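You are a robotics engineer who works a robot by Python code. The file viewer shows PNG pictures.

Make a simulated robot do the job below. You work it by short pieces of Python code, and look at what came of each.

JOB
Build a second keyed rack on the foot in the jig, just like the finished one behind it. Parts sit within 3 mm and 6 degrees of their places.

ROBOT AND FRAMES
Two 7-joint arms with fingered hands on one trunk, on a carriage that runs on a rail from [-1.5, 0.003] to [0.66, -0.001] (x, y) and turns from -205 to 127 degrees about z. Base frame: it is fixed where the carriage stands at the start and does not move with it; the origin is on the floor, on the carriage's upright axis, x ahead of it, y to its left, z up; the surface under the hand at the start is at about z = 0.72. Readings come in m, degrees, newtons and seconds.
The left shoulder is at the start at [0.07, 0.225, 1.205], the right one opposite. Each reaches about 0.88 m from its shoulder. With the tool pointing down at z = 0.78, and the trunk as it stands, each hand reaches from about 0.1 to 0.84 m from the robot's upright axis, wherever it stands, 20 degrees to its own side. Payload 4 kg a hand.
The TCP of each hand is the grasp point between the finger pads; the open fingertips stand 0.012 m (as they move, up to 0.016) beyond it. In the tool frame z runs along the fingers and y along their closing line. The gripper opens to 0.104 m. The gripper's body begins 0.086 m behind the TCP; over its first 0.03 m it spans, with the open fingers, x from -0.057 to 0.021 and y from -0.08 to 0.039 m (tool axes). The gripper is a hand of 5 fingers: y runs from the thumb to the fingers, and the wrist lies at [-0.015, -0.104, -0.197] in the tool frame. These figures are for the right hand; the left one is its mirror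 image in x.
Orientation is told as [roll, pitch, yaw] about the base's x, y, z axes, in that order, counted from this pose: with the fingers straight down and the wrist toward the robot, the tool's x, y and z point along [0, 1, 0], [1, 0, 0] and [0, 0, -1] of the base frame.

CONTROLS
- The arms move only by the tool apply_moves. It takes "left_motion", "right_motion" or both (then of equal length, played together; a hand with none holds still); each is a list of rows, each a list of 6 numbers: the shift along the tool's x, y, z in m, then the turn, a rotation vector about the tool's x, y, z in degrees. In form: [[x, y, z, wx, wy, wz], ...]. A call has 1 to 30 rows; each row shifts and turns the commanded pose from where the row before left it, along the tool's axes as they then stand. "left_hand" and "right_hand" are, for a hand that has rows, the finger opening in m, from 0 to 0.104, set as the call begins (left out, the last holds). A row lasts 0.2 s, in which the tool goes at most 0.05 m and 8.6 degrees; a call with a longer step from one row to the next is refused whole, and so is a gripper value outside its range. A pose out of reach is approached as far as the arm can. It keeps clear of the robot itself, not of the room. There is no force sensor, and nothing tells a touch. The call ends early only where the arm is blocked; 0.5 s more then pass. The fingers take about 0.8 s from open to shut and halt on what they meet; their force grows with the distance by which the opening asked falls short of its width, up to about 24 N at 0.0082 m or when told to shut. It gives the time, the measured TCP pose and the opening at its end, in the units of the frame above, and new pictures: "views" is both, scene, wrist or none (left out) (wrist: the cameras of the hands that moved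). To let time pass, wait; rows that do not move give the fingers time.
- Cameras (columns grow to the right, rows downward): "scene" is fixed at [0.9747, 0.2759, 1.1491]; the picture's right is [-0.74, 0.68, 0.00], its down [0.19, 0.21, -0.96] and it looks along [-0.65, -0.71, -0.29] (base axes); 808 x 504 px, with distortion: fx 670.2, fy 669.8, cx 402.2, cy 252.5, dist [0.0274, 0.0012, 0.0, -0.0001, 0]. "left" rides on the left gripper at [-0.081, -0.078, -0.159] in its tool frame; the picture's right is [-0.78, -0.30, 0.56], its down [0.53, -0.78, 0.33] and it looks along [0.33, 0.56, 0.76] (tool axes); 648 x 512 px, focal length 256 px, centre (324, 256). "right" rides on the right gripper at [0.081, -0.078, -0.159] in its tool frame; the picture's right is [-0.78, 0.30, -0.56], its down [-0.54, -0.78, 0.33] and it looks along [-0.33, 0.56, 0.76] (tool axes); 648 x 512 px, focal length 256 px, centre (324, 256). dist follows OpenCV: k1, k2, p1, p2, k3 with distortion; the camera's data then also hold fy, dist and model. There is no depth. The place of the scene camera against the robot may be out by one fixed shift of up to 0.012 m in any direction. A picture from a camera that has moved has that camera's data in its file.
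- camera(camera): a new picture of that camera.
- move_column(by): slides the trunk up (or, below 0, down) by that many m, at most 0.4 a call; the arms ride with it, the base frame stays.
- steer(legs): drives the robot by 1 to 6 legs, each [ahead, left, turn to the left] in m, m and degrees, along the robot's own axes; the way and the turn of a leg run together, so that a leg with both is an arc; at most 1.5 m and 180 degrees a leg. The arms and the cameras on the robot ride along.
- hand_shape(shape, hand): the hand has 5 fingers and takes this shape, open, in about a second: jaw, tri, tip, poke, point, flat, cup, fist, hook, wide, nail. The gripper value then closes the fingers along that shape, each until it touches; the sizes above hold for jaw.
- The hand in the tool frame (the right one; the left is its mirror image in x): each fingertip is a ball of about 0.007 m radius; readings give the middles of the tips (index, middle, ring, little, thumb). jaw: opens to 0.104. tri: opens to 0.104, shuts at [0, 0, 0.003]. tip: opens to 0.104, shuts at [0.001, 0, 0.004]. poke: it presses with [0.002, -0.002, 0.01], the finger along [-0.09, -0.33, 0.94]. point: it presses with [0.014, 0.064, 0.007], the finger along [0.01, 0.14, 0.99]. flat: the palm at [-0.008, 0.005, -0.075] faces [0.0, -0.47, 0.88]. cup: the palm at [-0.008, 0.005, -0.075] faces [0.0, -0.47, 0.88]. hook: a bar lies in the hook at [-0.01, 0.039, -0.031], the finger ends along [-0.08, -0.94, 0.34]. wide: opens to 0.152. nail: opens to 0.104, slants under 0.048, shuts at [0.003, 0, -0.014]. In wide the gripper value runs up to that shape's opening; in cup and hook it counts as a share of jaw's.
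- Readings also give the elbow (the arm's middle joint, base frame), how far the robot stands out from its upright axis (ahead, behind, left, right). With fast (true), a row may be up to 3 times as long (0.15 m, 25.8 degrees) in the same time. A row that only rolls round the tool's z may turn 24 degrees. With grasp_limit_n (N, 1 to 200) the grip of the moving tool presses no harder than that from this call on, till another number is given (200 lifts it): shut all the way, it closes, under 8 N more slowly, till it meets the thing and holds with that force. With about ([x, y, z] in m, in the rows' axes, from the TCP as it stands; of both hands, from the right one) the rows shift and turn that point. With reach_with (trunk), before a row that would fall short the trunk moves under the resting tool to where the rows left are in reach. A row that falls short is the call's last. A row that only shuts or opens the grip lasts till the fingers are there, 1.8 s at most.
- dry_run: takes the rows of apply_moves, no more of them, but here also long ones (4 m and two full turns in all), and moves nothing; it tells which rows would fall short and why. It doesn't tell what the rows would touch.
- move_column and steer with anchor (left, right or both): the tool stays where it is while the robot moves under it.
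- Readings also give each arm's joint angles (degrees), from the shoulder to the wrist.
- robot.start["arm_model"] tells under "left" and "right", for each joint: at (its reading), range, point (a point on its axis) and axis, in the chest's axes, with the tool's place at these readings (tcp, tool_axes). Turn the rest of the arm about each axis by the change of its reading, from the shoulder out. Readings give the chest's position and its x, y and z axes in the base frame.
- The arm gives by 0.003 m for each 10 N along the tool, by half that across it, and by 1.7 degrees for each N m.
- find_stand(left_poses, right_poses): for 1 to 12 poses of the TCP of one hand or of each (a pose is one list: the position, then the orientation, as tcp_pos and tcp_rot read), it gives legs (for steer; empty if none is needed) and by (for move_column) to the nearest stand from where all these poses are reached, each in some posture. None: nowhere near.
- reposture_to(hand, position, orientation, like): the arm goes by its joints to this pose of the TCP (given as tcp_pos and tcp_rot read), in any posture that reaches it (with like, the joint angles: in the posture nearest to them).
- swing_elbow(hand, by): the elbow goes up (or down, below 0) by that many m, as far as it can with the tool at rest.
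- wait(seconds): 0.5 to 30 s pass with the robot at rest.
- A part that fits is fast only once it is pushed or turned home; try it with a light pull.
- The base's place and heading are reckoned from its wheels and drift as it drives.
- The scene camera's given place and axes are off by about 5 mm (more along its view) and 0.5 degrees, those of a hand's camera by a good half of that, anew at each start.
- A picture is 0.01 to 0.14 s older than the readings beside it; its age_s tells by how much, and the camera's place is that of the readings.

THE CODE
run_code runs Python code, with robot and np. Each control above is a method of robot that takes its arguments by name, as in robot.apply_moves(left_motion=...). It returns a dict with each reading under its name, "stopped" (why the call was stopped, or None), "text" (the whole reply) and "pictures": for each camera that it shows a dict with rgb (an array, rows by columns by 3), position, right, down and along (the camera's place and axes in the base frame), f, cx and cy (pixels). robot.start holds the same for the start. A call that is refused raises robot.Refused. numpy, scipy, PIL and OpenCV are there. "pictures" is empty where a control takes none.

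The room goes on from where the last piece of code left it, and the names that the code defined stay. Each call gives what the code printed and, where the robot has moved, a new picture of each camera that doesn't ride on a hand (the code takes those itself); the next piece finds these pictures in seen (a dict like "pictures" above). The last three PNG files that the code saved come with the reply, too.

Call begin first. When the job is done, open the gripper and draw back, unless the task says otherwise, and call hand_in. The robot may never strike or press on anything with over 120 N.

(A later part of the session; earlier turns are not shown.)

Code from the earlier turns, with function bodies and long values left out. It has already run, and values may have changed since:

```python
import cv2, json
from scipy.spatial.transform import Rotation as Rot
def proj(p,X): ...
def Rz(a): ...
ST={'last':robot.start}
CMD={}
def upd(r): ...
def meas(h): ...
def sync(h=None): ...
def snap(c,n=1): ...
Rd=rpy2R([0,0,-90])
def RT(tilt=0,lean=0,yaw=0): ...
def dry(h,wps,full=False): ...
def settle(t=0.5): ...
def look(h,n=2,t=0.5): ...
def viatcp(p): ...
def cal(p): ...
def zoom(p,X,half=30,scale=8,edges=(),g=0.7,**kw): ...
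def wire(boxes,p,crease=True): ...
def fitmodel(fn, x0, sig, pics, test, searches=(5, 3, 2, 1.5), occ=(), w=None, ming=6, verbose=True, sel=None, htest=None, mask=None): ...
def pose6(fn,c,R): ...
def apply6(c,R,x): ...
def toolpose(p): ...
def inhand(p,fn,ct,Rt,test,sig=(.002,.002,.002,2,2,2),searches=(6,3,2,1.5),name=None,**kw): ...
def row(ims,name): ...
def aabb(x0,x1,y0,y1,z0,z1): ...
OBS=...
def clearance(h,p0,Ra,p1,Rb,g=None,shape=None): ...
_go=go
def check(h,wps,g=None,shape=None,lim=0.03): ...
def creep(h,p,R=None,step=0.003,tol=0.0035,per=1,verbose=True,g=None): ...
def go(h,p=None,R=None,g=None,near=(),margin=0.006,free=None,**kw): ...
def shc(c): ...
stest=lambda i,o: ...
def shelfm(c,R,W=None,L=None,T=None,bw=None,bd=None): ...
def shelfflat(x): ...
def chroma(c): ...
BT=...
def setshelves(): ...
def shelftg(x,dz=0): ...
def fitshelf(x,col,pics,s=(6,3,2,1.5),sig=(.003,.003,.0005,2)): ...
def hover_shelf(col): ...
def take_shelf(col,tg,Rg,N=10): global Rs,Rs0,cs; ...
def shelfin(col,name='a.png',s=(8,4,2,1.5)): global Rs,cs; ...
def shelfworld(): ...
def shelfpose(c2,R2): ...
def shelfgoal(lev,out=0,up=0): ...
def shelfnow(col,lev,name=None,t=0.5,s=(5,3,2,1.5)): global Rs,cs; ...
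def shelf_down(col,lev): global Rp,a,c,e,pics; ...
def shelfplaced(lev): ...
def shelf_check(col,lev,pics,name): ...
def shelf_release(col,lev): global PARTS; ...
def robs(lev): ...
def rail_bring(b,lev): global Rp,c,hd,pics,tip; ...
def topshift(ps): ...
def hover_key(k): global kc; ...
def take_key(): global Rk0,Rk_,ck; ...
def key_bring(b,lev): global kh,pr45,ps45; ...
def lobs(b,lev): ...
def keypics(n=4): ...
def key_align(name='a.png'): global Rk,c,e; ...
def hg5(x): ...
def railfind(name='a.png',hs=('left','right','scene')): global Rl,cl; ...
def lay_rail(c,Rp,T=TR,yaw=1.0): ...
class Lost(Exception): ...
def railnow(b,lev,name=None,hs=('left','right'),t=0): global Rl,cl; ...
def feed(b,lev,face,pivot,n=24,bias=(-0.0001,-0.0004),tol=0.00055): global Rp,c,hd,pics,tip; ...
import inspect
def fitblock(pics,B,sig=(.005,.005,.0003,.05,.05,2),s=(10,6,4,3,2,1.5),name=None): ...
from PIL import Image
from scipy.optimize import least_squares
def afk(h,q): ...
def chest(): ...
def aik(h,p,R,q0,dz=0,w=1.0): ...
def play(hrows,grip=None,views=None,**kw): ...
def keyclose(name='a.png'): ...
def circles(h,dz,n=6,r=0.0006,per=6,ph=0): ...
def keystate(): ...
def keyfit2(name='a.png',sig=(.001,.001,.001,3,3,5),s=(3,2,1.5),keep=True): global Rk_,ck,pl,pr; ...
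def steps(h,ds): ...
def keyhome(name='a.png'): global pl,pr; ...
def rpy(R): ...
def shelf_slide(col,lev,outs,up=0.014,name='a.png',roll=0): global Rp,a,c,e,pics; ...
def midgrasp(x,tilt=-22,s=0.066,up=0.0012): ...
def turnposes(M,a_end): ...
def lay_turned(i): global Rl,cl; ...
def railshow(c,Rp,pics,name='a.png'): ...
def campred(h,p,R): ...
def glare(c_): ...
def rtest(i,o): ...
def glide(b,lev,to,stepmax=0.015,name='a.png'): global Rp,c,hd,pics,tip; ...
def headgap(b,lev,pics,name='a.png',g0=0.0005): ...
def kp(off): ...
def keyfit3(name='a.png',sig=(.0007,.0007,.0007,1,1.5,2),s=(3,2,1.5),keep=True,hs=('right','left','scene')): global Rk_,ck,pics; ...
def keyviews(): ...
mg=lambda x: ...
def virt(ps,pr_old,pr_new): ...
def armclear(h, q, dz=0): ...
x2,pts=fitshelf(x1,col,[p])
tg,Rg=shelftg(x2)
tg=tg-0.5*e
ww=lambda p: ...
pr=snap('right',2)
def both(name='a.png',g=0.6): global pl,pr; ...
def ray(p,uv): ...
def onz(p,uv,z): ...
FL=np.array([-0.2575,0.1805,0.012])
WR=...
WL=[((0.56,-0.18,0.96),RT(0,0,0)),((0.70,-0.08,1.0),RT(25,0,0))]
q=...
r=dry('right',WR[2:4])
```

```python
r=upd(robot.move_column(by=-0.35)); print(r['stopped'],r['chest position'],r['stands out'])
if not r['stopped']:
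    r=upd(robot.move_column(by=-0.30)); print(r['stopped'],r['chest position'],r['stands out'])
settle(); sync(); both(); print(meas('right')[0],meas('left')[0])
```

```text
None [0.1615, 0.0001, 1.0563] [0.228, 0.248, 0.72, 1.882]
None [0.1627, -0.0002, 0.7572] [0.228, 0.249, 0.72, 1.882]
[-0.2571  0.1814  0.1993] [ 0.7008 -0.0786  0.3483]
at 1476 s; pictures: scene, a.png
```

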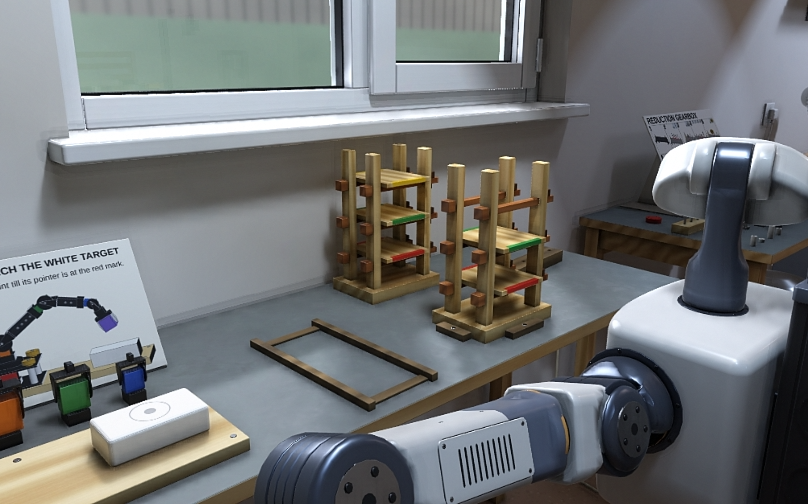

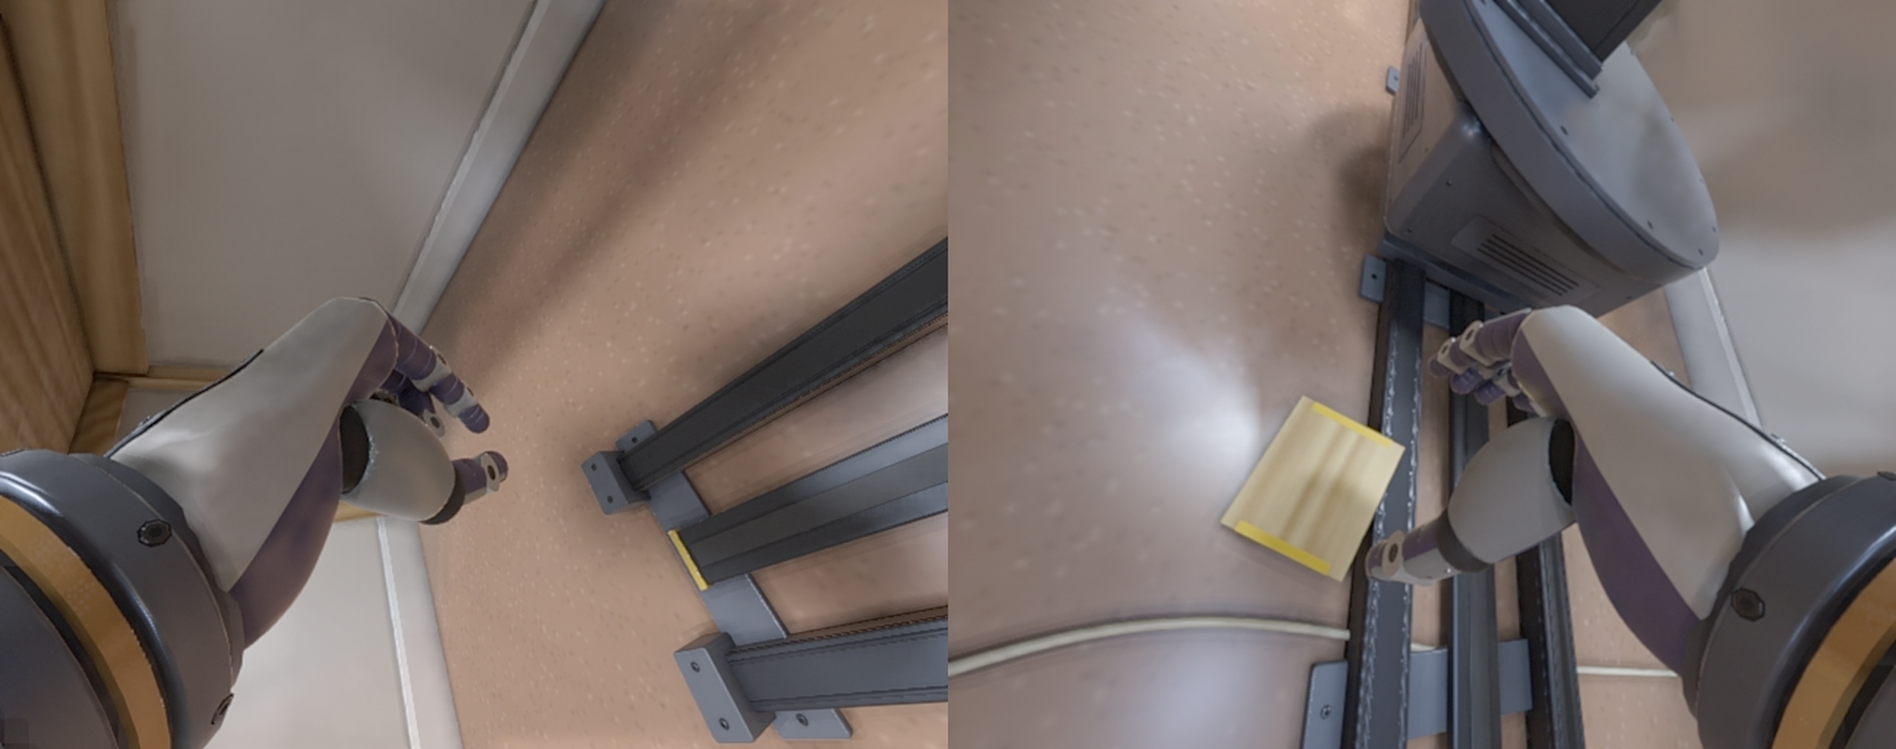

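```python
prA=pr
uv=np.array([(1304,396),(1404,447),(1341,581),(1220,521)],float); uv[:,0]-=948; uv/=1.463
L=np.array([(0.052,-0.0602,0.004),(-0.052,-0.0602,0.004),(-0.052,0.0602,0.004),(0.052,0.0602,0.004)])
R0=Rz(71); c0=np.array([-0.2575,0.18,0.025]); sols=[]
for sx in (-20,0,20):
  for sy in (-20,0,20):
    s=least_squares(lambda x:(proj(prA,c0+x[:3]+L@(R0@Rot.from_rotvec(np.radians(x[3:])).as_matrix()).T)-uv).ravel(),[0,0,0,sx,sy,0],x_scale=[.001]*3+[1]*3); sols.append((round(s.cost,2),tuple(np.round(s.x,3))))
print(sorted(set(sols))[:4]); x=np.array(sorted(sols)[0][1]); cF=c0+x[:3]; RFl=R0@Rot.from_rotvec(np.radians(x[3:])).as_matrix(); print(cF,np.round(cF+L@RFl.T,4))
W=[((-0.2575,0.23,0.15),RT(0,0,71))]; r=dry('right',W)
if 'every row' in r['text']: go('right',*W[0],near='all',free=True,quiet=True)
prB=cal(look('right',3)); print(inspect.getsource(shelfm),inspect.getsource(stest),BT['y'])
row([zoom(p,cF,(130,130),3.5,wire(shelfm(cF,RFl)[0],p),g=0.7) for p in (prA,prB)],'a.png')
```

```text
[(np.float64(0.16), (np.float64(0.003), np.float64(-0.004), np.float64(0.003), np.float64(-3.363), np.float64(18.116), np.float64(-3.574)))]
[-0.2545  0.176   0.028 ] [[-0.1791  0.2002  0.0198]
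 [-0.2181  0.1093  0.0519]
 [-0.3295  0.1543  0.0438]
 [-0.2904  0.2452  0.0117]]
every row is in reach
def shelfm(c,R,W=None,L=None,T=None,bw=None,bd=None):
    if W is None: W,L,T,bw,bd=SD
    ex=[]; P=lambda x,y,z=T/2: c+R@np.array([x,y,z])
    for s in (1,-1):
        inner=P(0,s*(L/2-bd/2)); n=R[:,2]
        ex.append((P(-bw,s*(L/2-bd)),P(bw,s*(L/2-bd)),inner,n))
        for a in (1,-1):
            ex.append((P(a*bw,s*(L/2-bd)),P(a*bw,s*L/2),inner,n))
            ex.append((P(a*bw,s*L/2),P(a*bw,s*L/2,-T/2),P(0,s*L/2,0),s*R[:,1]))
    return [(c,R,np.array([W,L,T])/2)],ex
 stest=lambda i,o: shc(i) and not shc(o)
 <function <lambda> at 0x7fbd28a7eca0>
at 1477 s; pictures: scene, a.png
```

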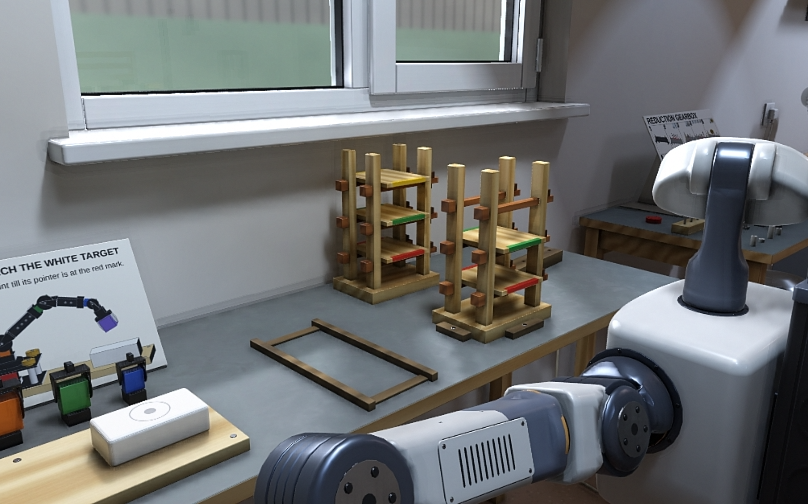

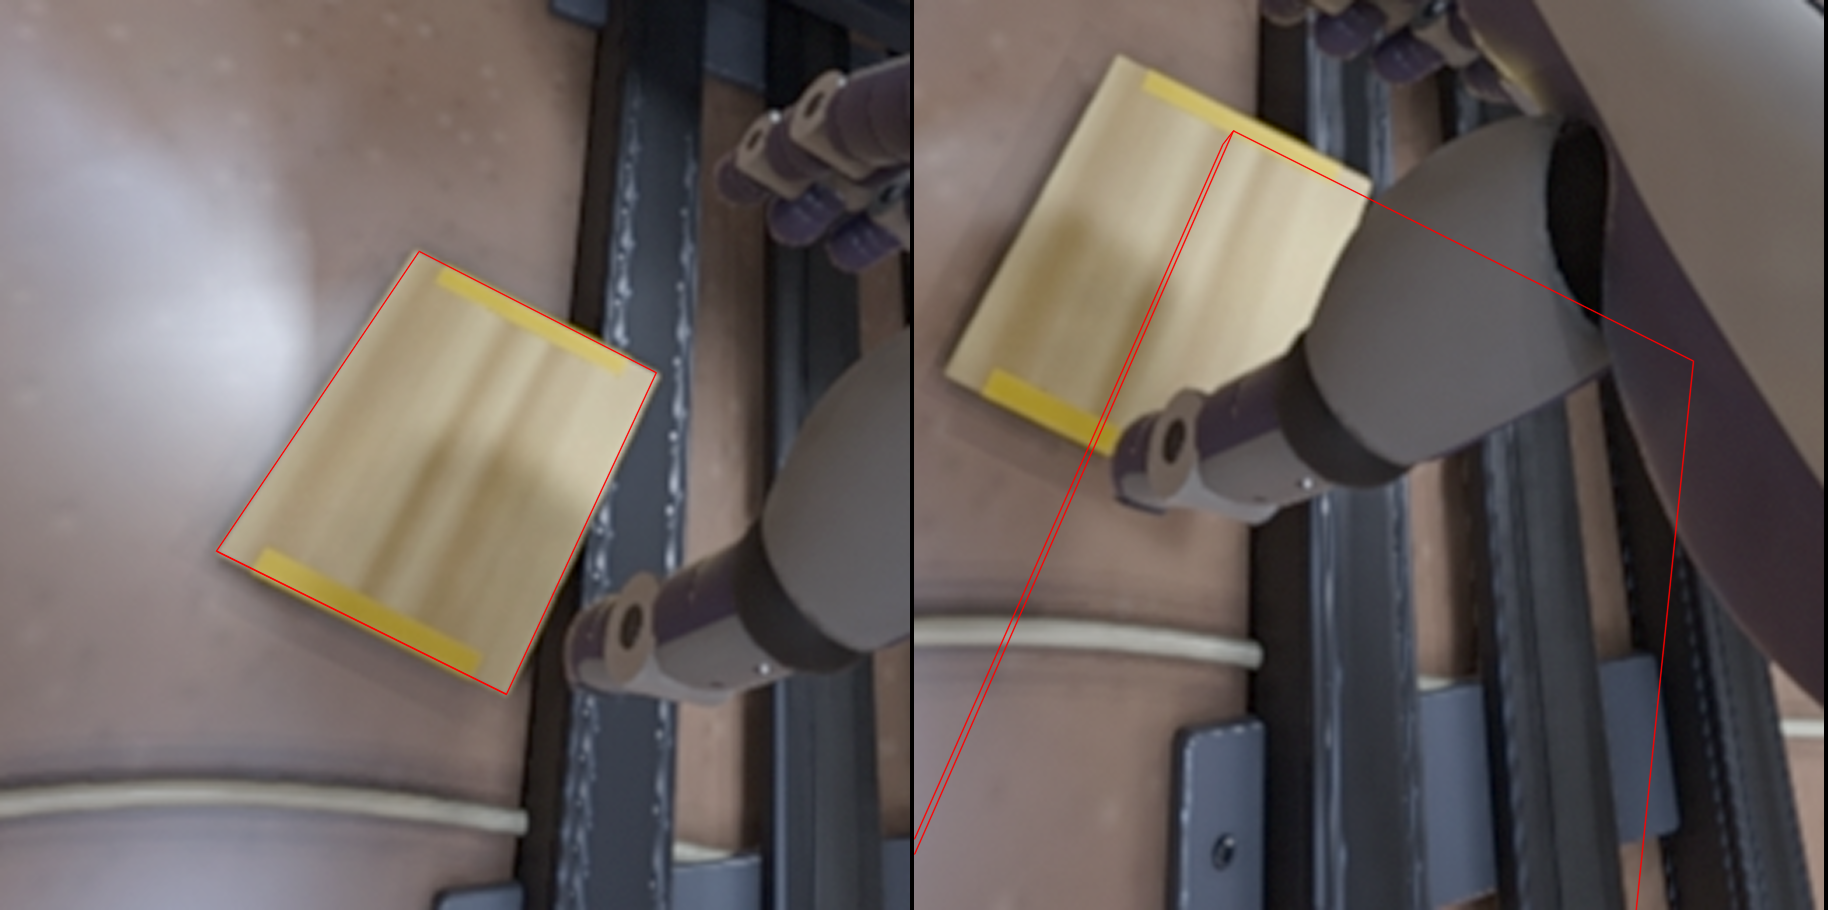

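```python
print(prA['position'],prB['position'],prA['tcp'],prB['tcp'],meas('right')[0],CMD['right'][0]); raw_=snap('right',1); print(raw_['position'],raw_.get('age_s'),raw_['f'],prB['f']); print(ST['last']['text']); print(proj(prB,cF+L@RFl.T),proj(prA,cF+L@RFl.T)); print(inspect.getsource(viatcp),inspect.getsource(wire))
```

```text
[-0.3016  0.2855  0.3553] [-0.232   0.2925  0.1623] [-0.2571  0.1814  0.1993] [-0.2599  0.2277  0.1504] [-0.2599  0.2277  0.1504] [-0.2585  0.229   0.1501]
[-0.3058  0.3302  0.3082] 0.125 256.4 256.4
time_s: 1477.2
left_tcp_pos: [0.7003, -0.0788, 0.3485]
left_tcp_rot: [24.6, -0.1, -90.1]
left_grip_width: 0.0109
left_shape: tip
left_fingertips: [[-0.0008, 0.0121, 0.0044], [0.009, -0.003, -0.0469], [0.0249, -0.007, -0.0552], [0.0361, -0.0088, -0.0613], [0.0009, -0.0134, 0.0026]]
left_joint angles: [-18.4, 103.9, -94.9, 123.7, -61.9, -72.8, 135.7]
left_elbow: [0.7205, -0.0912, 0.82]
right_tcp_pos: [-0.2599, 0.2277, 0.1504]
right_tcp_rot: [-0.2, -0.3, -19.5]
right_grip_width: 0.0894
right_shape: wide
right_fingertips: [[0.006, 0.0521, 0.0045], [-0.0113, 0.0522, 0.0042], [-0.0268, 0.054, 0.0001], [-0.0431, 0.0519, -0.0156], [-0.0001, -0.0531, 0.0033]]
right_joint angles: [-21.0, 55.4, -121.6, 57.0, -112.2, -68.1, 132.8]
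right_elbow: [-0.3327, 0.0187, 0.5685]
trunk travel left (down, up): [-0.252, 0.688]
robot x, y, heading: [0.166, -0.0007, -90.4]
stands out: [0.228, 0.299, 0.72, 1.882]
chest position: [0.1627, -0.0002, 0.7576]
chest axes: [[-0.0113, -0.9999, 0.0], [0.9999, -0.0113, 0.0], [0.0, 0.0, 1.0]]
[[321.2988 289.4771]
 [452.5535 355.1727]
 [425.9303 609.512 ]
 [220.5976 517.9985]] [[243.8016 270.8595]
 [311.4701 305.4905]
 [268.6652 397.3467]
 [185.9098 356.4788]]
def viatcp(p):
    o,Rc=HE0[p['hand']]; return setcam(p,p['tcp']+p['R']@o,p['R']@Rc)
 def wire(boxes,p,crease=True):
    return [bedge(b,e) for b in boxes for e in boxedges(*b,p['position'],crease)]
at 1477 s; pictures: none, as the robot has not moved
```

```python
R0=np.array([[0,1,0],[1,0,0],[0,0,-1.]]).T; sync(); print(rpy(CMD['right'][1]),rpy(CMD['left'][1]))
import types,dis
use={}
def names(co):
    out={i.argval for i in dis.get_instructions(co) if i.opname=='LOAD_GLOBAL'}
    for k in co.co_consts:
        if isinstance(k,types.CodeType): out|=names(k)
    return out
for n_,v in list(globals().items()):
    if isinstance(v,types.FunctionType) and v.__globals__ is globals():
        for g_ in names(v.__code__):
            if g_ in globals() and not callable(globals()[g_]) and not isinstance(globals()[g_],types.ModuleType): use.setdefault(g_,[]).append(n_)
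print({k:v[:4] for k,v in use.items() if len(k)<=3})
prB=cal(look('right',3)); print(prB['position'])
row([zoom(p,cF,(130,130),3.5,wire(shelfm(cF,RFl)[0],p),g=0.7) for p in (prA,prB)],'a.png')
```

```text
[np.float64(-0.2000000000000003), np.float64(-0.29999999999999405), np.float64(-19.499999999999993)] [np.float64(24.599999999999998), np.float64(-0.09999999999999377), np.float64(-90.1)]
{'ps': ['S'], 'R0': ['rpy2R', 'R2rpy'], 'ST': ['upd', 'meas', 'status', 'creep'], 'CMD': ['sync', 'dry', 'go', 'creep'], 'AM': ['fk', 'afk', 'aik', 'armclear'], 'PO': ['warp', 'samp'], 'Rd': ['RT', 'fn'], 'HE0': ['viatcp', 'toolpose'], 'F0': ['joint'], 'OBS': ['joint', 'clearance', 'setrack', 'setrails'], 'HE': ['cal', 'toolpose'], 'F': ['mort', 'refine', 'fitpost', 'rackobs'], 'PD': ['fitlying', 'pm', 'rackboxes'], 'Rup': ['fitpost', 'align_post', 'standing', 'rackboxes'], 'm': ['fitpost', 'align_post', 'insert_post'], 'ct': ['postnow', 'take_post'], 'Rt': ['postnow', 'take_post'], 'SC': ['A'], 'OCC': ['insert_post'], 'RD': ['rm', 'fitrail_lying', 'railnow', 'enter1'], 'Rl': ['railin', 'trial', 'railworld', 'railnow'], 'Rl0': ['railin', 'trial', 'railfind'], 'cl': ['railin', 'trial', 'railworld', 'railnow'], 'RF': ['railgoal', 'railnow', 'noroll', 'enter1'], 'KL': ['kp', 'keyview', 'lkview', 'keynow'], 'kh': ['kp', 'keyview', 'keynow', 'key_finish'], 'R': ['kp'], 'p': ['kp'], 'R2': ['kp'], 'dR': ['kp'], 'c': ['kp', 'advance', 'shelf_slide', 'shelf_down'], 'PK': ['Z'], 'BL': ['bhole', 'blk'], 'KD': ['km', 'keytop', 'hoverkey', 'keytarget'], 'ps_': ['Bz'], 'pl_': ['Lz'], 'pr_': ['Rz_'], 'fc': ['rackmodel', 'racknow', 'setrack', 'shelfgoal'], 'P': ['tiltedrack'], 'Rr_': ['tiltedrack', 'racknow'], 'cr': ['tiltedrack', 'racknow'], 'BL2': ['refblock', 'hoverkey', 'keytarget', 'takekey'], 'KT':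 ['hoverkey', 'hover_key'], 'ck': ['takekey', 'keyworld', 'keyview', 'keyin'], 'Rk_': ['takekey', 'keyworld', 'keyview', 'keyin'], 'Rkl': ['lkview'], 'h0': ['lkview'], 'ckl': ['lkview'], 'Rp': ['advance', 'shelf_slide', 'shelf_down', 'rail_bring'], 'tip': ['advance', 'second', 'straight', 'feed'], 'hd': ['second', 'straight', 'feed', 'glide'], 'PC': ['keygo', 'hover_key'], 'SD': ['shelfm', 'fitshelf', 'hover_shelf', 'take_shelf'], 'SH': ['setshelves', 'hover_shelf', 'take_shelf'], 'DX': ['shelftg'], 'BT': ['fitshelf', 'shelfin', 'shelfnow', 'shelf_check'], 'Rs': ['take_shelf', 'shelfin', 'shelfworld', 'shelfpose'], 'cs': ['take_shelf', 'shelfin', 'shelfworld', 'shelfpose'], 'Rs0': ['shelfin'], 'e': ['shelf_slide', 'shelf_down', 'key_align'], 'a': ['shelf_slide', 'shelf_down'], 'TS0': ['shelf_slide', 'feed', 'glide'], 'HB': ['glide'], 'kc': ['hover_key', 'take_key'], 'Rk': ['key_align'], 'hr': ['keyclose', 'keyfit2', 'keyfit3', 'keyviews'], 'pr': ['keyfit2', 'keyhome', 'both'], 'pl': ['keyfit2', 'keyhome', 'both'], 'TR': ['lay_turned'], 'uv0': ['keyviews']}
[-0.3036  0.3327  0.305 ]
at 1478 s; pictures: scene, a.png
```

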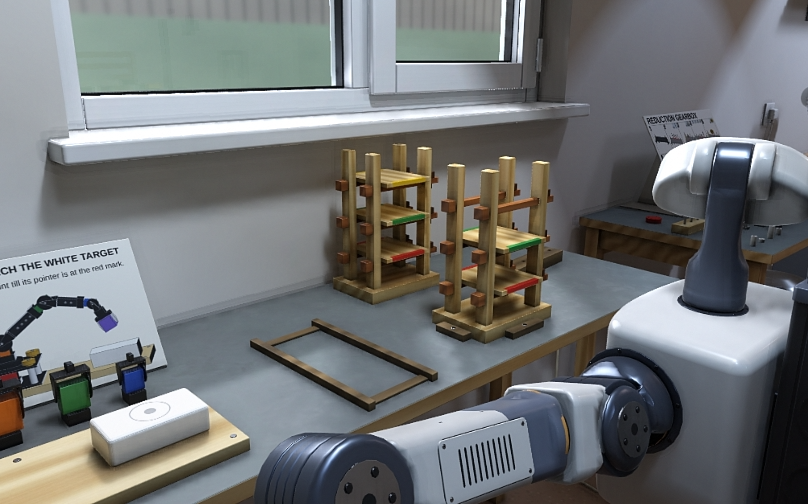

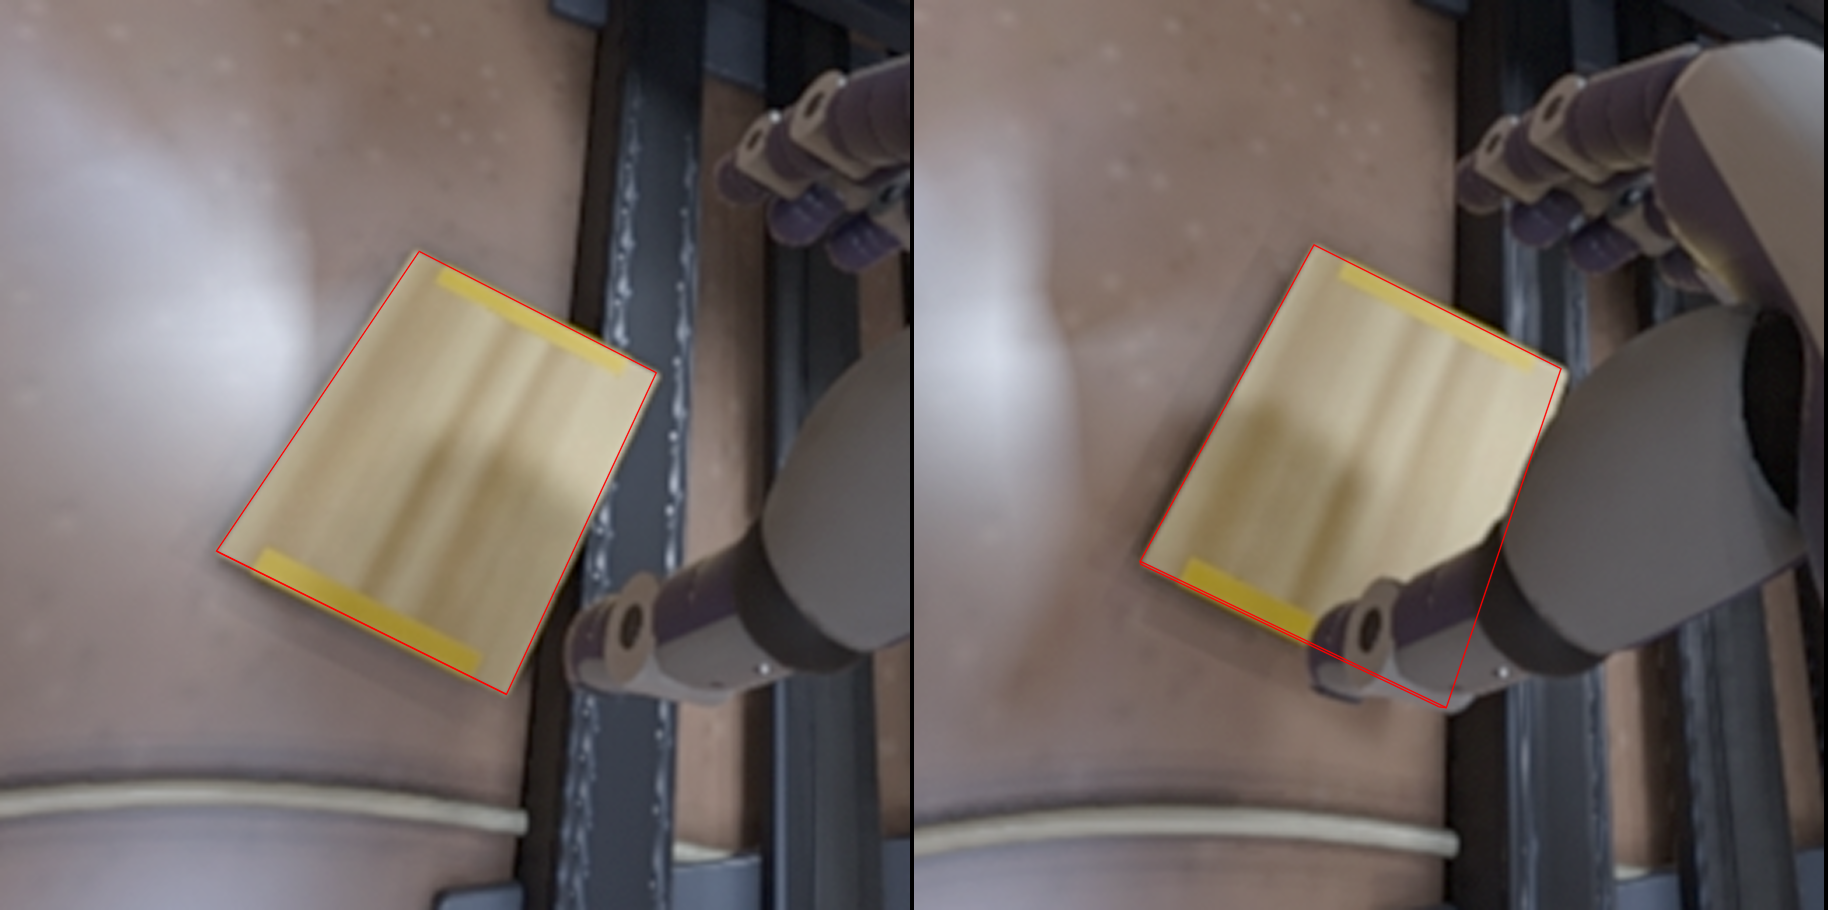

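```python
def unz(p,X,half,sc,uvz,xoff=0):
    u,v=proj(p,X)[0]; x0=int(np.clip(u-half,0,648-2*half)); y0=int(np.clip(v-half,0,512-2*half)); return np.array([x0+(uvz[0]-xoff)/sc-0.5,y0+uvz[1]/sc-0.5])
def yzline(a_,b_):
    rows=[];rhs=[]
    for p,pts_,xo in ((prA,a_,0),(prB,b_,914)):
        for q_ in pts_:
            o,d=ray(p,unz(p,cF,130,3.5,q_,xo)); n_=np.array([d[2],-d[1]]); n_/=np.linalg.norm(n_); rows.append(n_); rhs.append(n_@o[1:])
    return np.linalg.lstsq(np.array(rows),np.array(rhs),rcond=None)[0]
print('foot',yzline([(575,280),(522,860)],[(1457,200),(1448,880)]),'top out',yzline([(612,250),(560,860)],[(1504,200),(1510,860)]),'top in',yzline([(700,200),(672,850)],[(1586,220),(1612,860)]))
yel=lambda c_: c_[1]>c_[2]+12 and c_[0]<c_[1]*1.22 and c_[1]>70
ftest=lambda i,o: yel(i) and not yel(o)
xx,pts=fitmodel(pose6(shelfm,cF,RFl),np.zeros(6),[.003,.003,.003,3,3,3],[prA,prB],ftest,searches=(3,2,1.5),ming=3,htest=BT['y'],verbose=False); cF2,RF2=apply6(cF,RFl,xx); print([len(q_) for q_ in pts],np.round(xx*[1000,1000,1000,1,1,1],1),cF2)
OBS['floor']=[aabb(-2,2,-1,2,-0.1,0)]; OBS['track']=[aabb(-1.7,0.88,0.095,0.135,0,0.041),aabb(-1.7,0.88,-0.135,0.095,0,0.045)]
def floortg(c_,R_,dx=0.016,deep=0.003,dz=0): return c_+R_@np.array([dx,0,0.0041-0.0068-deep+dz]),R_@Rd
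for dx in (0.016,0.022):
    tg,Rg=floortg(cF2,RF2,dx)
    for g_ in (0.136,0.112): 
        w0=ST['last']['right_grip_width']; print(dx,g_,tg,{k:(round(v[0]*1000,1),v[2]) for k,v in clearance('right',tg,Rg,tg,Rg,g_).items() if v[0]<0.03})
for dz in (0,-0.05,-0.1):
    q1,m_,er,el=aik('right',tg,Rg,ST['last']['right_joint angles'],dz); print(dz,np.round(q1),round(m_),round(er,2),np.round(el,2))
row([zoom(p,cF,(130,130),3.5,wire(shelfm(cF2,RF2)[0]+OBS['track'][:1],p),pts=q_,g=0.7) for p,q_ in zip((prA,prB),pts)],'a.png')
```

```text
foot [0.1272 0.0059] top out [0.13   0.0433] top in [0.0905 0.0473]
Traceback (most recent call last):
  File "code297", line 12, in <module>
    xx,pts=fitmodel(pose6(shelfm,cF,RFl),np.zeros(6),[.003,.003,.003,3,3,3],[prA,prB],ftest,searches=(3,2,1.5),ming=3,htest=BT['y'],verbose=False); cF2,RF2=apply6(cF,RFl,xx); print([len(q_) for q_ in pts],np.round(xx*[1000,1000,1000,1,1,1],1),cF2)
           ~~~~~~~~^^^^^^^^^^^^^^^^^^^^^^^^^^^^^^^^^^^^^^^^^^^^^^^^^^^^^^^^^^^^^^^^^^^^^^^^^^^^^^^^^^^^^^^^^^^^^^^^^^^^^^^^^^^^^^^^^^^^^^^^^^^^^^^
  File "code19", line 44, in fitmodel
    X=to3d(p,A,B,pts); ok=np.ones(len(X),bool)
  File "code19", line 31, in to3d
    o,d=ray(p,u,v); e=B-A; M=np.array([[d@d,-d@e],[d@e,-e@e]]); s=np.linalg.solve(M,[(A-o)@d,(A-o)@e]); out.append(A+e*s[1])
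        ~~~^^^^^^^
TypeError: ray() takes 2 positional arguments but 3 were given
at 1478 s; pictures: none, as the robot has not moved
```

```python
import linecache,re
defs={}
for i in range(0,300):
    ls=linecache.getlines(f'code{i}')
    for j,l_ in enumerate(ls):
        mm=re.match(r'def (\w+)\(',l_)
        if mm: defs.setdefault(mm.group(1),[]).append((i,j))
print({k:[a_ for a_,_ in v] for k,v in defs.items() if len(v)>1 and v[-1][0]>=195})
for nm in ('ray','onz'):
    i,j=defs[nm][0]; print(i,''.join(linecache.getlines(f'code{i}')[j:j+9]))
```

```text
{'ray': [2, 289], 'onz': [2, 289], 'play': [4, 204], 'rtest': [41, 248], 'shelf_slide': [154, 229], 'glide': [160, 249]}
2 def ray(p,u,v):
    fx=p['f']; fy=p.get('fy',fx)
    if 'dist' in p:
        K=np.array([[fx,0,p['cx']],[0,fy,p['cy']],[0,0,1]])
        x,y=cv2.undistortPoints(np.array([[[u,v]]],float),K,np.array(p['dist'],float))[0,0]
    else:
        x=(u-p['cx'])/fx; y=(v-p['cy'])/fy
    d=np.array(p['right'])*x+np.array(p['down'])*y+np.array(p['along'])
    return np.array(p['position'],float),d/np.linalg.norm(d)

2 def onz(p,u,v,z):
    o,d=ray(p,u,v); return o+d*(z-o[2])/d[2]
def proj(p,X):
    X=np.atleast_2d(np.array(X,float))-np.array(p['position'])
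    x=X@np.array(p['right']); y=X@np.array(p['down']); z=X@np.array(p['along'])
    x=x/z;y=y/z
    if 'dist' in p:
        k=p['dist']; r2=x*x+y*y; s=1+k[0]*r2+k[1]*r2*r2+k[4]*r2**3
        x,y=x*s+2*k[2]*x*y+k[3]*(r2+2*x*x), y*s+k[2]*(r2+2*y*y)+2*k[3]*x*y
at 1478 s; pictures: none, as the robot has not moved
```

```python
def ray(p,u,v):
    fx=p['f']; fy=p.get('fy',fx)
    if 'dist' in p:
        K=np.array([[fx,0,p['cx']],[0,fy,p['cy']],[0,0,1]])
        x,y=cv2.undistortPoints(np.array([[[u,v]]],float),K,np.array(p['dist'],float))[0,0]
    else:
        x=(u-p['cx'])/fx; y=(v-p['cy'])/fy
    d=np.array(p['right'])*x+np.array(p['down'])*y+np.array(p['along'])
    return np.array(p['position'],float),d/np.linalg.norm(d)
def onz(p,u,v,z):
    o,d=ray(p,u,v); return o+d*(z-o[2])/d[2]
xx,pts=fitmodel(pose6(shelfm,cF,RFl),np.zeros(6),[.003,.003,.003,3,3,3],[prA,prB],ftest,searches=(3,2,1.5),ming=3,htest=BT['y'],verbose=False); cF2,RF2=apply6(cF,RFl,xx); print([len(q_) for q_ in pts],np.round(xx*[1000,1000,1000,1,1,1],1),cF2)
OBS['floor']=[aabb(-2,2,-1,2,-0.1,0)]; OBS['track']=[aabb(-1.7,0.88,0.09,0.131,0,0.045),aabb(-1.7,0.88,-0.135,0.09,0,0.045)]
def floortg(c_,R_,dx=0.016,deep=0.003,dz=0): return c_+R_@np.array([dx,0,0.0041-0.0068-deep+dz]),R_@Rd
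for dx in (0.016,0.022):
    tg,Rg=floortg(cF2,RF2,dx)
    for g_ in (0.136,0.112): 
        print(dx,g_,tg,{k:(round(v[0]*1000,1),v[2]) for k,v in clearance('right',tg,Rg,tg,Rg,g_).items() if v[0]<0.03})
for dz in (0,-0.05,-0.1):
    q1,m_,er,el=aik('right',tg,Rg,ST['last']['right_joint angles'],dz); print(dz,np.round(q1),round(m_),round(er,2),np.round(el,2))
row([zoom(p,cF,(130,130),3.5,wire(shelfm(cF2,RF2)[0],p),pts=q_,g=0.7) for p,q_ in zip((prA,prB),pts)],'a.png')
```

```text
[227, 158] [-0.9  0.7  2.3 -0.3 -1.1  0.5] [-0.2554  0.1767  0.0303]
0.016 0.136 [-0.2496  0.1889  0.02  ] {'floor': (np.float64(12.2), 20), 'track': (np.float64(1.4), 10)}
0.016 0.112 [-0.2496  0.1889  0.02  ] {'floor': (np.float64(9.4), 20), 'track': (np.float64(4.5), 10)}
0.022 0.136 [-0.2474  0.1941  0.0181] {'floor': (np.float64(10.4), 20), 'track': (np.float64(6.7), 10)}
0.022 0.112 [-0.2474  0.1941  0.0181] {'floor': (np.float64(7.5), 20), 'track': (np.float64(5.8), 15)}
0 [ -30.   26. -113.    7. -106.  -73.  145.] 5 18.6 [-0.19  0.1   0.49]
-0.05 [ -33.   28. -101.    7. -117.  -82.  145.] 5 5.23 [-0.2   0.11  0.45]
-0.1 [ -33.   44. -104.   36. -115.  -81.  131.] 33 0.0 [-0.28  0.08  0.44]
at 1478 s; pictures: a.png
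```

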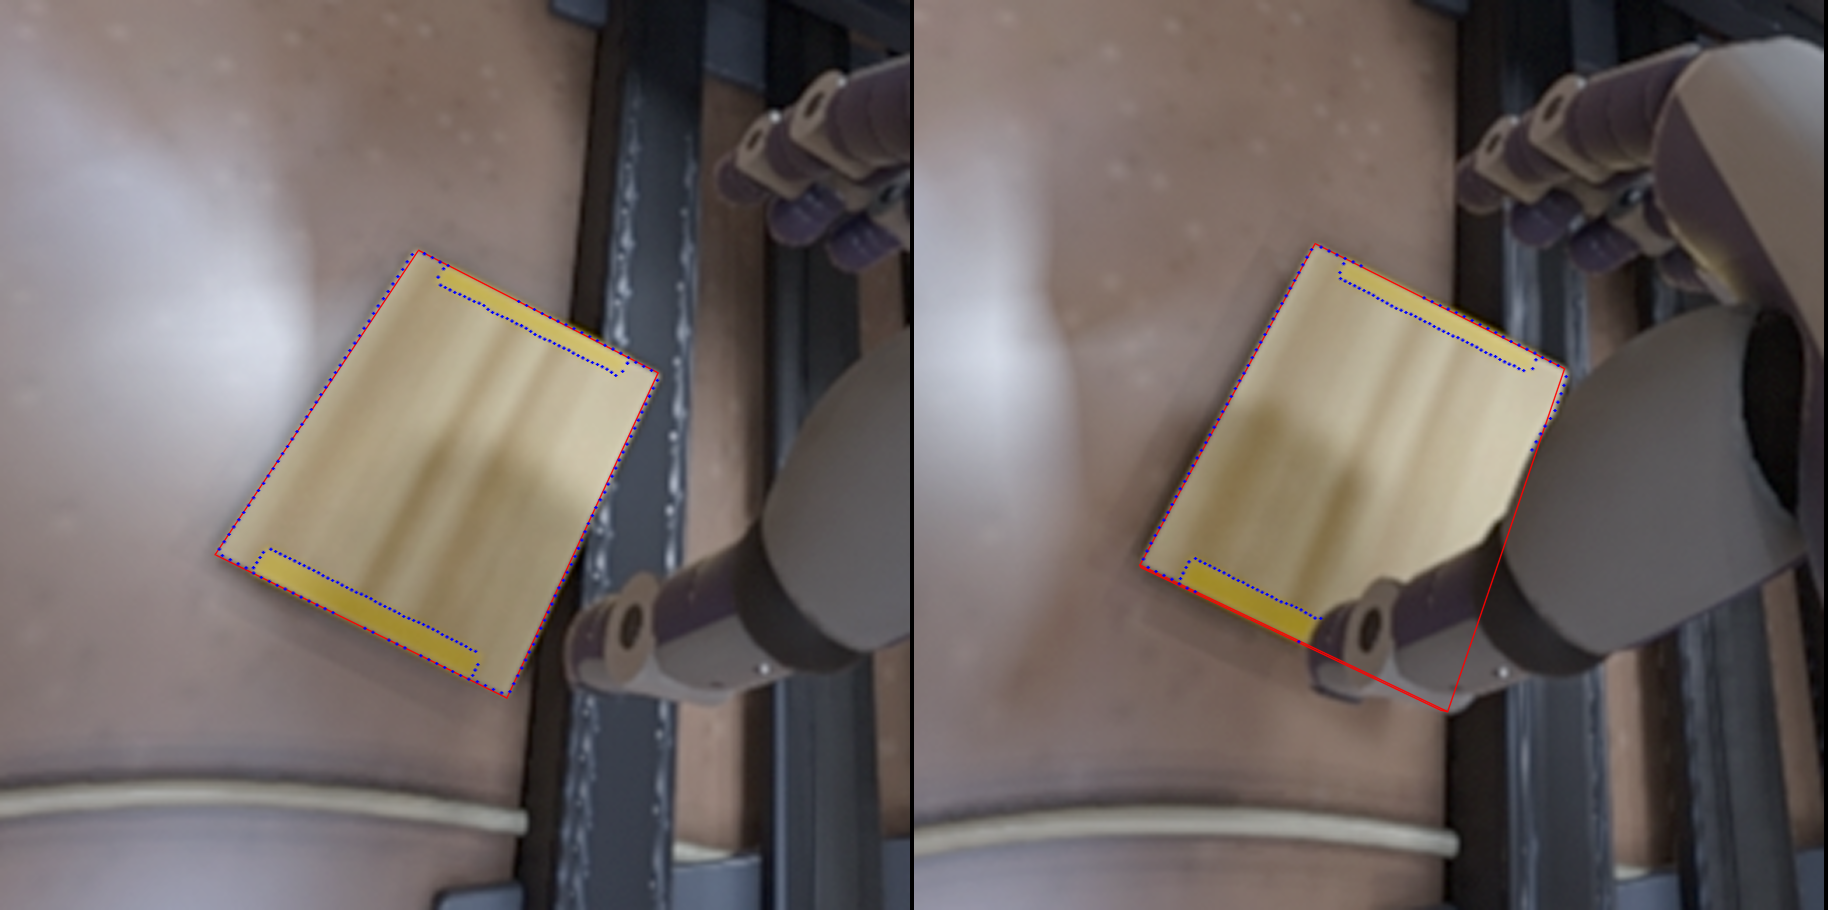

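```python
r=upd(robot.move_column(by=-0.13,anchor='right')); settle(); sync(); print(r['stopped'],r['chest position'],meas('right')[0],meas('left')[0])
W=[floortg(cF2,RF2,0.021,dz=d_) for d_ in (0.08,0.028,0)]; check('right',W,g=0.135); r=dry('right',W)
if 'every row' in r['text']:
    go('right',*W[0],g=0.135,step=0.02,astep=5,quiet=True)
    for d_ in (0.028,None):
        p=cal(look('right',3)); xx,pts=fitmodel(pose6(shelfm,cF2,RF2),np.zeros(6),[.002,.002,.002,1,1,1],[p],ftest,searches=(5,3,2,1.5),ming=3,htest=BT['y'],verbose=False); cF2,RF2=apply6(cF2,RF2,xx); print(len(pts[0]),np.round(xx*[1000,1000,1000,1,1,1],1),cF2)
        if d_: go('right',*floortg(cF2,RF2,0.021,dz=d_),step=0.012,quiet=True)
    row([zoom(p,cF2,(200,170),3,wire(shelfm(cF2,RF2)[0],p),pts=pts[0],g=0.7)],'a.png')
    tg,Rg=floortg(cF2,RF2,0.021); e=toolpose(p)[0]-CMD['right'][0]; print('cam-cmd',np.round(e*1000,1),ST['last']['right_fingertips'],ST['last']['right_joint angles']); tg=tg-0.5*e
    check('right',[(tg,Rg)]); dry('right',[(tg,Rg)])
```

```text
None [0.1614, 0.0003, 0.6264] [-0.2595  0.2279  0.1508] [ 0.7003 -0.0789  0.2188]
[-0.245  0.218  0.094] {}
[-0.247  0.202  0.045] {'track': (np.float64(25.2), 1.0, 10)}
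[-0.248  0.193  0.018] {'floor': (np.float64(10.6), 1.0, 20), 'track': (np.float64(5.9), 1.0, 10)}
every row is in reach
237 [-0.2 -1.7 -2.6 -1.1 -1.9  0.5] [-0.2555  0.175   0.0277]
178 [ 0.1 -1.  -0.5  0.  -0.3  0.3] [-0.2554  0.174   0.0272]
cam-cmd [0.4 0.6 0.1] [[0.0059, 0.0742, -0.007], [-0.011, 0.0746, -0.0055], [-0.0286, 0.0747, -0.0099], [-0.0426, 0.0686, -0.0284], [-0.0008, -0.075, -0.0085]] [-28.5, 51.4, -116.9, 51.7, -108.1, -86.4, 121.8]
[-0.248  0.19   0.015] {'floor': (np.float64(4.3), 1.0, 20), 'track': (np.float64(4.1), 1.0, 10)}
every row is in reach
at 1485 s; pictures: scene, a.png
```

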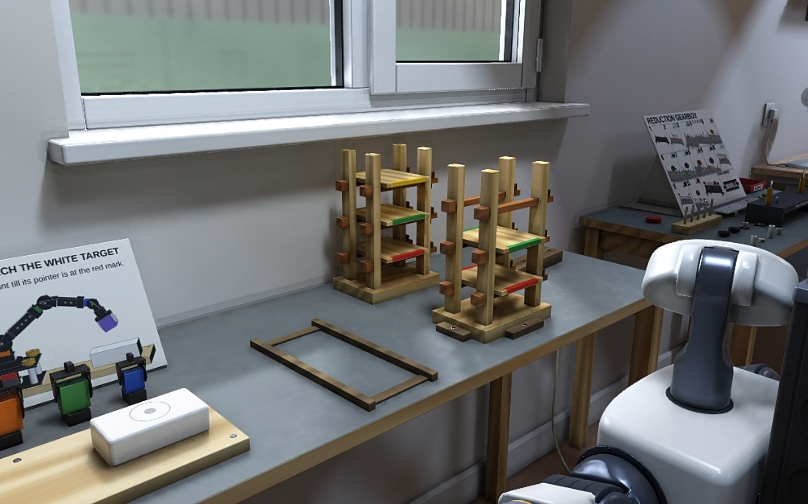

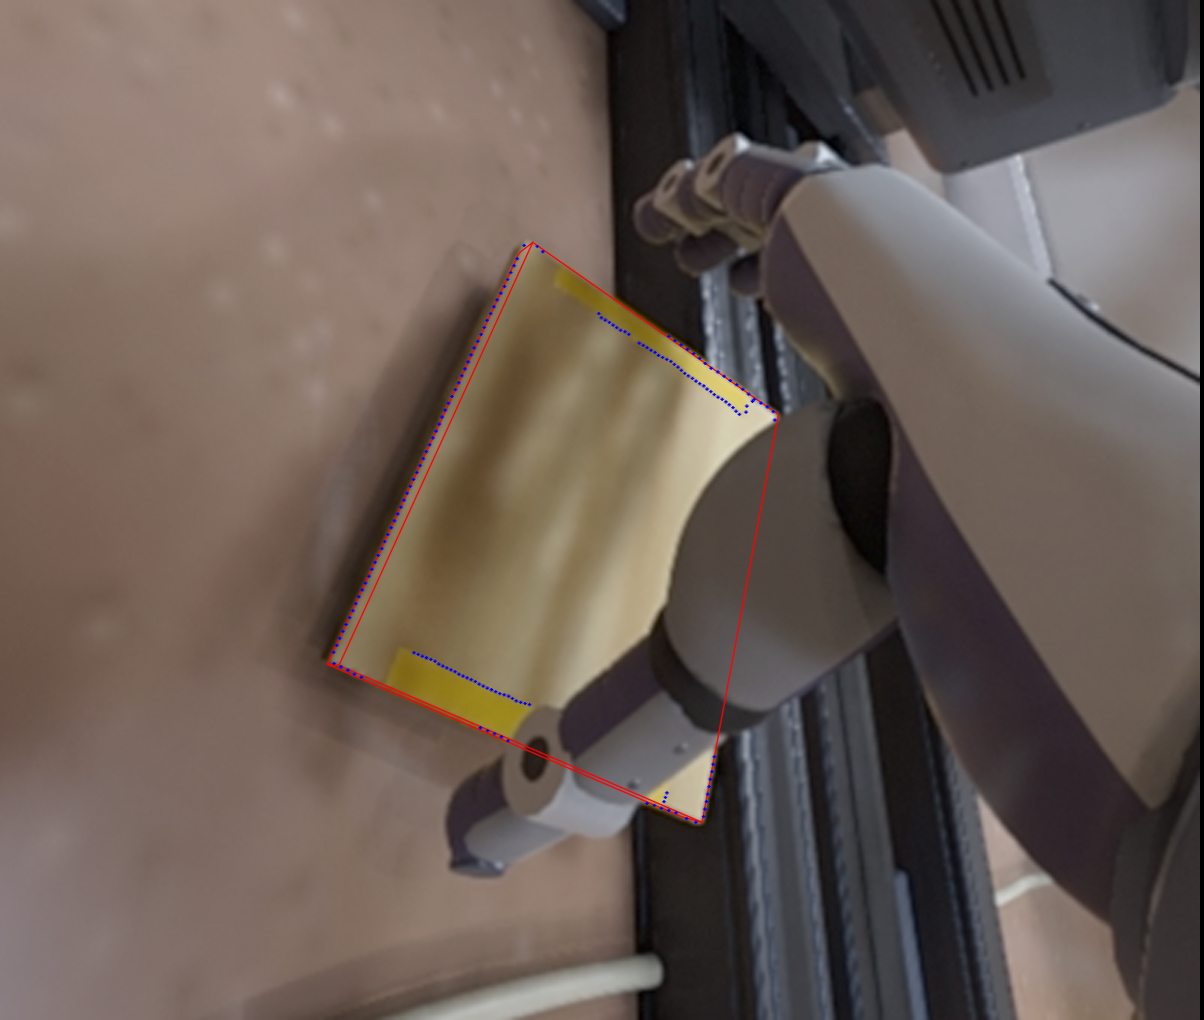

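```python
tg,Rg=floortg(cF2,RF2,0.0195,deep=0.0015); tg=tg-0.5*e; check('right',[(tg,Rg)])
_go('right',tg-Rg[:,2]*0.026,Rg,quiet=True)
ok=creep('right',tg,Rg,step=0.004,tol=0.003)
if ok:
    r=_go('right',g=0.09,hold=6,grasp_limit_n=10); print(r['right_fingertips'])
    p=cal(look('right',3)); t,R=toolpose(p); cs=R.T@(cF2-t); Rs=R.T@RF2; Rs0=Rs.copy()
    cs,Rs=inhand(p,shelfm,cs,Rs,ftest,sig=(.002,.002,.0015,2,2,2),searches=(6,4,2,1.5),name='a.png',htest=BT['y'],ming=3,verbose=False); print(np.round(cs*1000,1),np.round(Rot.from_matrix(Rs0.T@Rs).as_rotvec(degrees=True),2))
```

```text
[-0.248  0.189  0.017] {'floor': (np.float64(6.2), 1.0, 20), 'track': (np.float64(3.3), 1.0, 10)}
creep ok cmd [-0.2483  0.1894  0.0172] meas [-0.248   0.1904  0.018 ] [-18.1, -7.3, -20.7] lag mm [-0.6 -0.8  0.5  0.9  0.5 -0.1  1.1]
right at [-0.2482  0.1907  0.0185] [-17.9, -7.3, -20.8] err mm [0.1 1.3 1.3] deg [ 0.2  0.  -0. ] w 0.1143
[[0.0058, 0.0675, -0.0011], [-0.011, 0.0642, 0.0017], [-0.0283, 0.0647, -0.0021], [-0.0425, 0.0533, -0.0171], [0.0002, -0.0671, -0.002]]
[-19.9  -1.2  -4.8] [ 2.41  2.62 -0.58]
at 1492 s; pictures: scene, a.png
```

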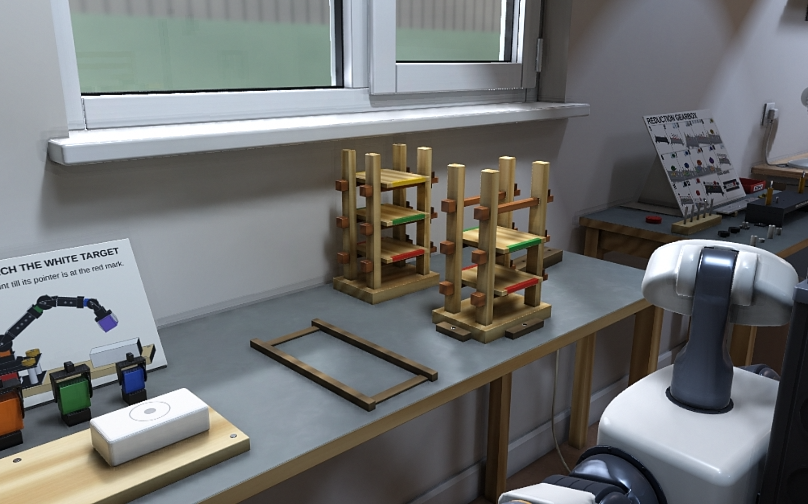

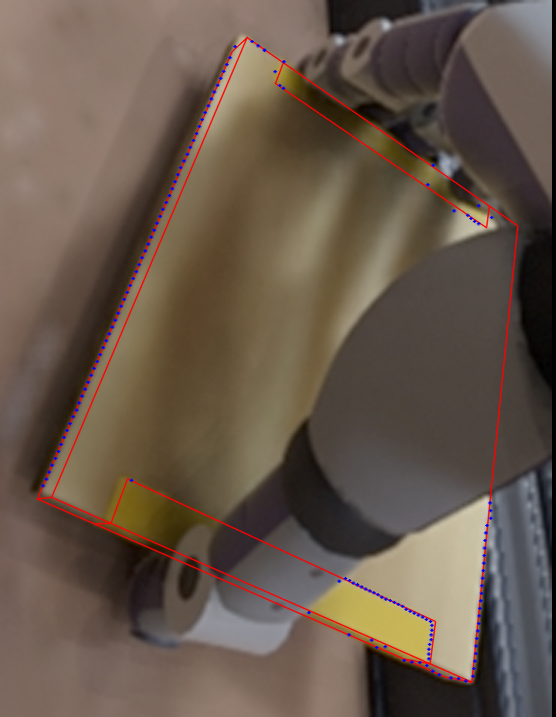

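```python
print(ST['last']['text'])
print(cs, Rot.from_matrix(Rs0.T@Rs).as_rotvec(degrees=True)); c,Rp=shelfworld(); print(c,Rp)
```

```text
time_s: 1491.5
left_tcp_pos: [0.7003, -0.0789, 0.2186]
left_tcp_rot: [24.6, -0.1, -90.1]
left_grip_width: 0.0109
left_shape: tip
left_fingertips: [[-0.0008, 0.0121, 0.0044], [0.009, -0.003, -0.0469], [0.0249, -0.007, -0.0552], [0.0361, -0.0088, -0.0613], [0.0009, -0.0134, 0.0026]]
left_joint angles: [-18.3, 104.0, -95.1, 123.7, -62.0, -72.8, 135.7]
left_elbow: [0.7222, -0.0949, 0.6867]
right_tcp_pos: [-0.246, 0.1908, 0.0178]
right_tcp_rot: [-17.9, -7.4, -20.9]
right_grip_width: 0.1142
right_shape: wide
right_fingertips: [[0.0058, 0.0675, -0.0011], [-0.011, 0.0642, 0.0017], [-0.0269, 0.0644, -0.0024], [-0.0425, 0.0533, -0.0171], [-0.0006, -0.0673, -0.0022]]
right_joint angles: [-27.7, 48.1, -116.3, 45.4, -107.9, -85.7, 126.0]
right_elbow: [-0.3037, 0.0543, 0.4179]
trunk travel left (down, up): [-0.122, 0.818]
robot x, y, heading: [0.166, -0.0007, -90.4]
stands out: [0.228, 0.336, 0.72, 1.882]
chest position: [0.1614, 0.0002, 0.6264]
chest axes: [[-0.0113, -0.9999, -0.0001], [0.9999, -0.0113, -0.0001], [0.0001, -0.0001, 1.0]]
[-0.0199 -0.0012 -0.0048] [ 2.4067  2.6231 -0.5849]
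[-0.2569  0.174   0.0277] [[ 0.3815 -0.923   0.0497]
 [ 0.8551  0.3729  0.3602]
 [-0.351  -0.0949  0.9316]]
at 1492 s; pictures: none, as the robot has not moved
```

```python
p0=CMD['right'][0].copy()
r=_go('right',p0+[0,0.002,0.02],step=0.004)
print(r['right_grip_width'],r['right_fingertips'])
p=cal(look('right'))
cs1,Rs1=inhand(p,shelfm,cs,Rs,ftest,sig=(.003,.003,.002,3,3,3),searches=(8,4,2,1.5),name='a.png',htest=BT['y'],ming=3,verbose=False)
print(np.round(cs1*1000,1),Rot.from_matrix(Rs0.T@Rs1).as_rotvec(degrees=True))
Image.fromarray((255*(p['rgb']/255.)**0.6).astype(np.uint8)).resize((1296,1024),Image.LANCZOS).save('b.png')
```

```text
right at [-0.2487  0.1935  0.0361] [-18.0, -7.4, -20.9] err mm [-0.4  2.1 -1.1] deg [ 0.1 -0.  -0.1] w 0.1149
0.1149 [[0.0071, 0.0658, -0.0007], [-0.011, 0.0642, 0.0017], [-0.0277, 0.0656, -0.0035], [-0.0424, 0.0533, -0.0159], [-0.0006, -0.0673, -0.0022]]
[-20.1  -1.   -5.3] [ 1.7595  3.8534 -0.132 ]
at 1494 s; pictures: scene, a.png, b.png
```

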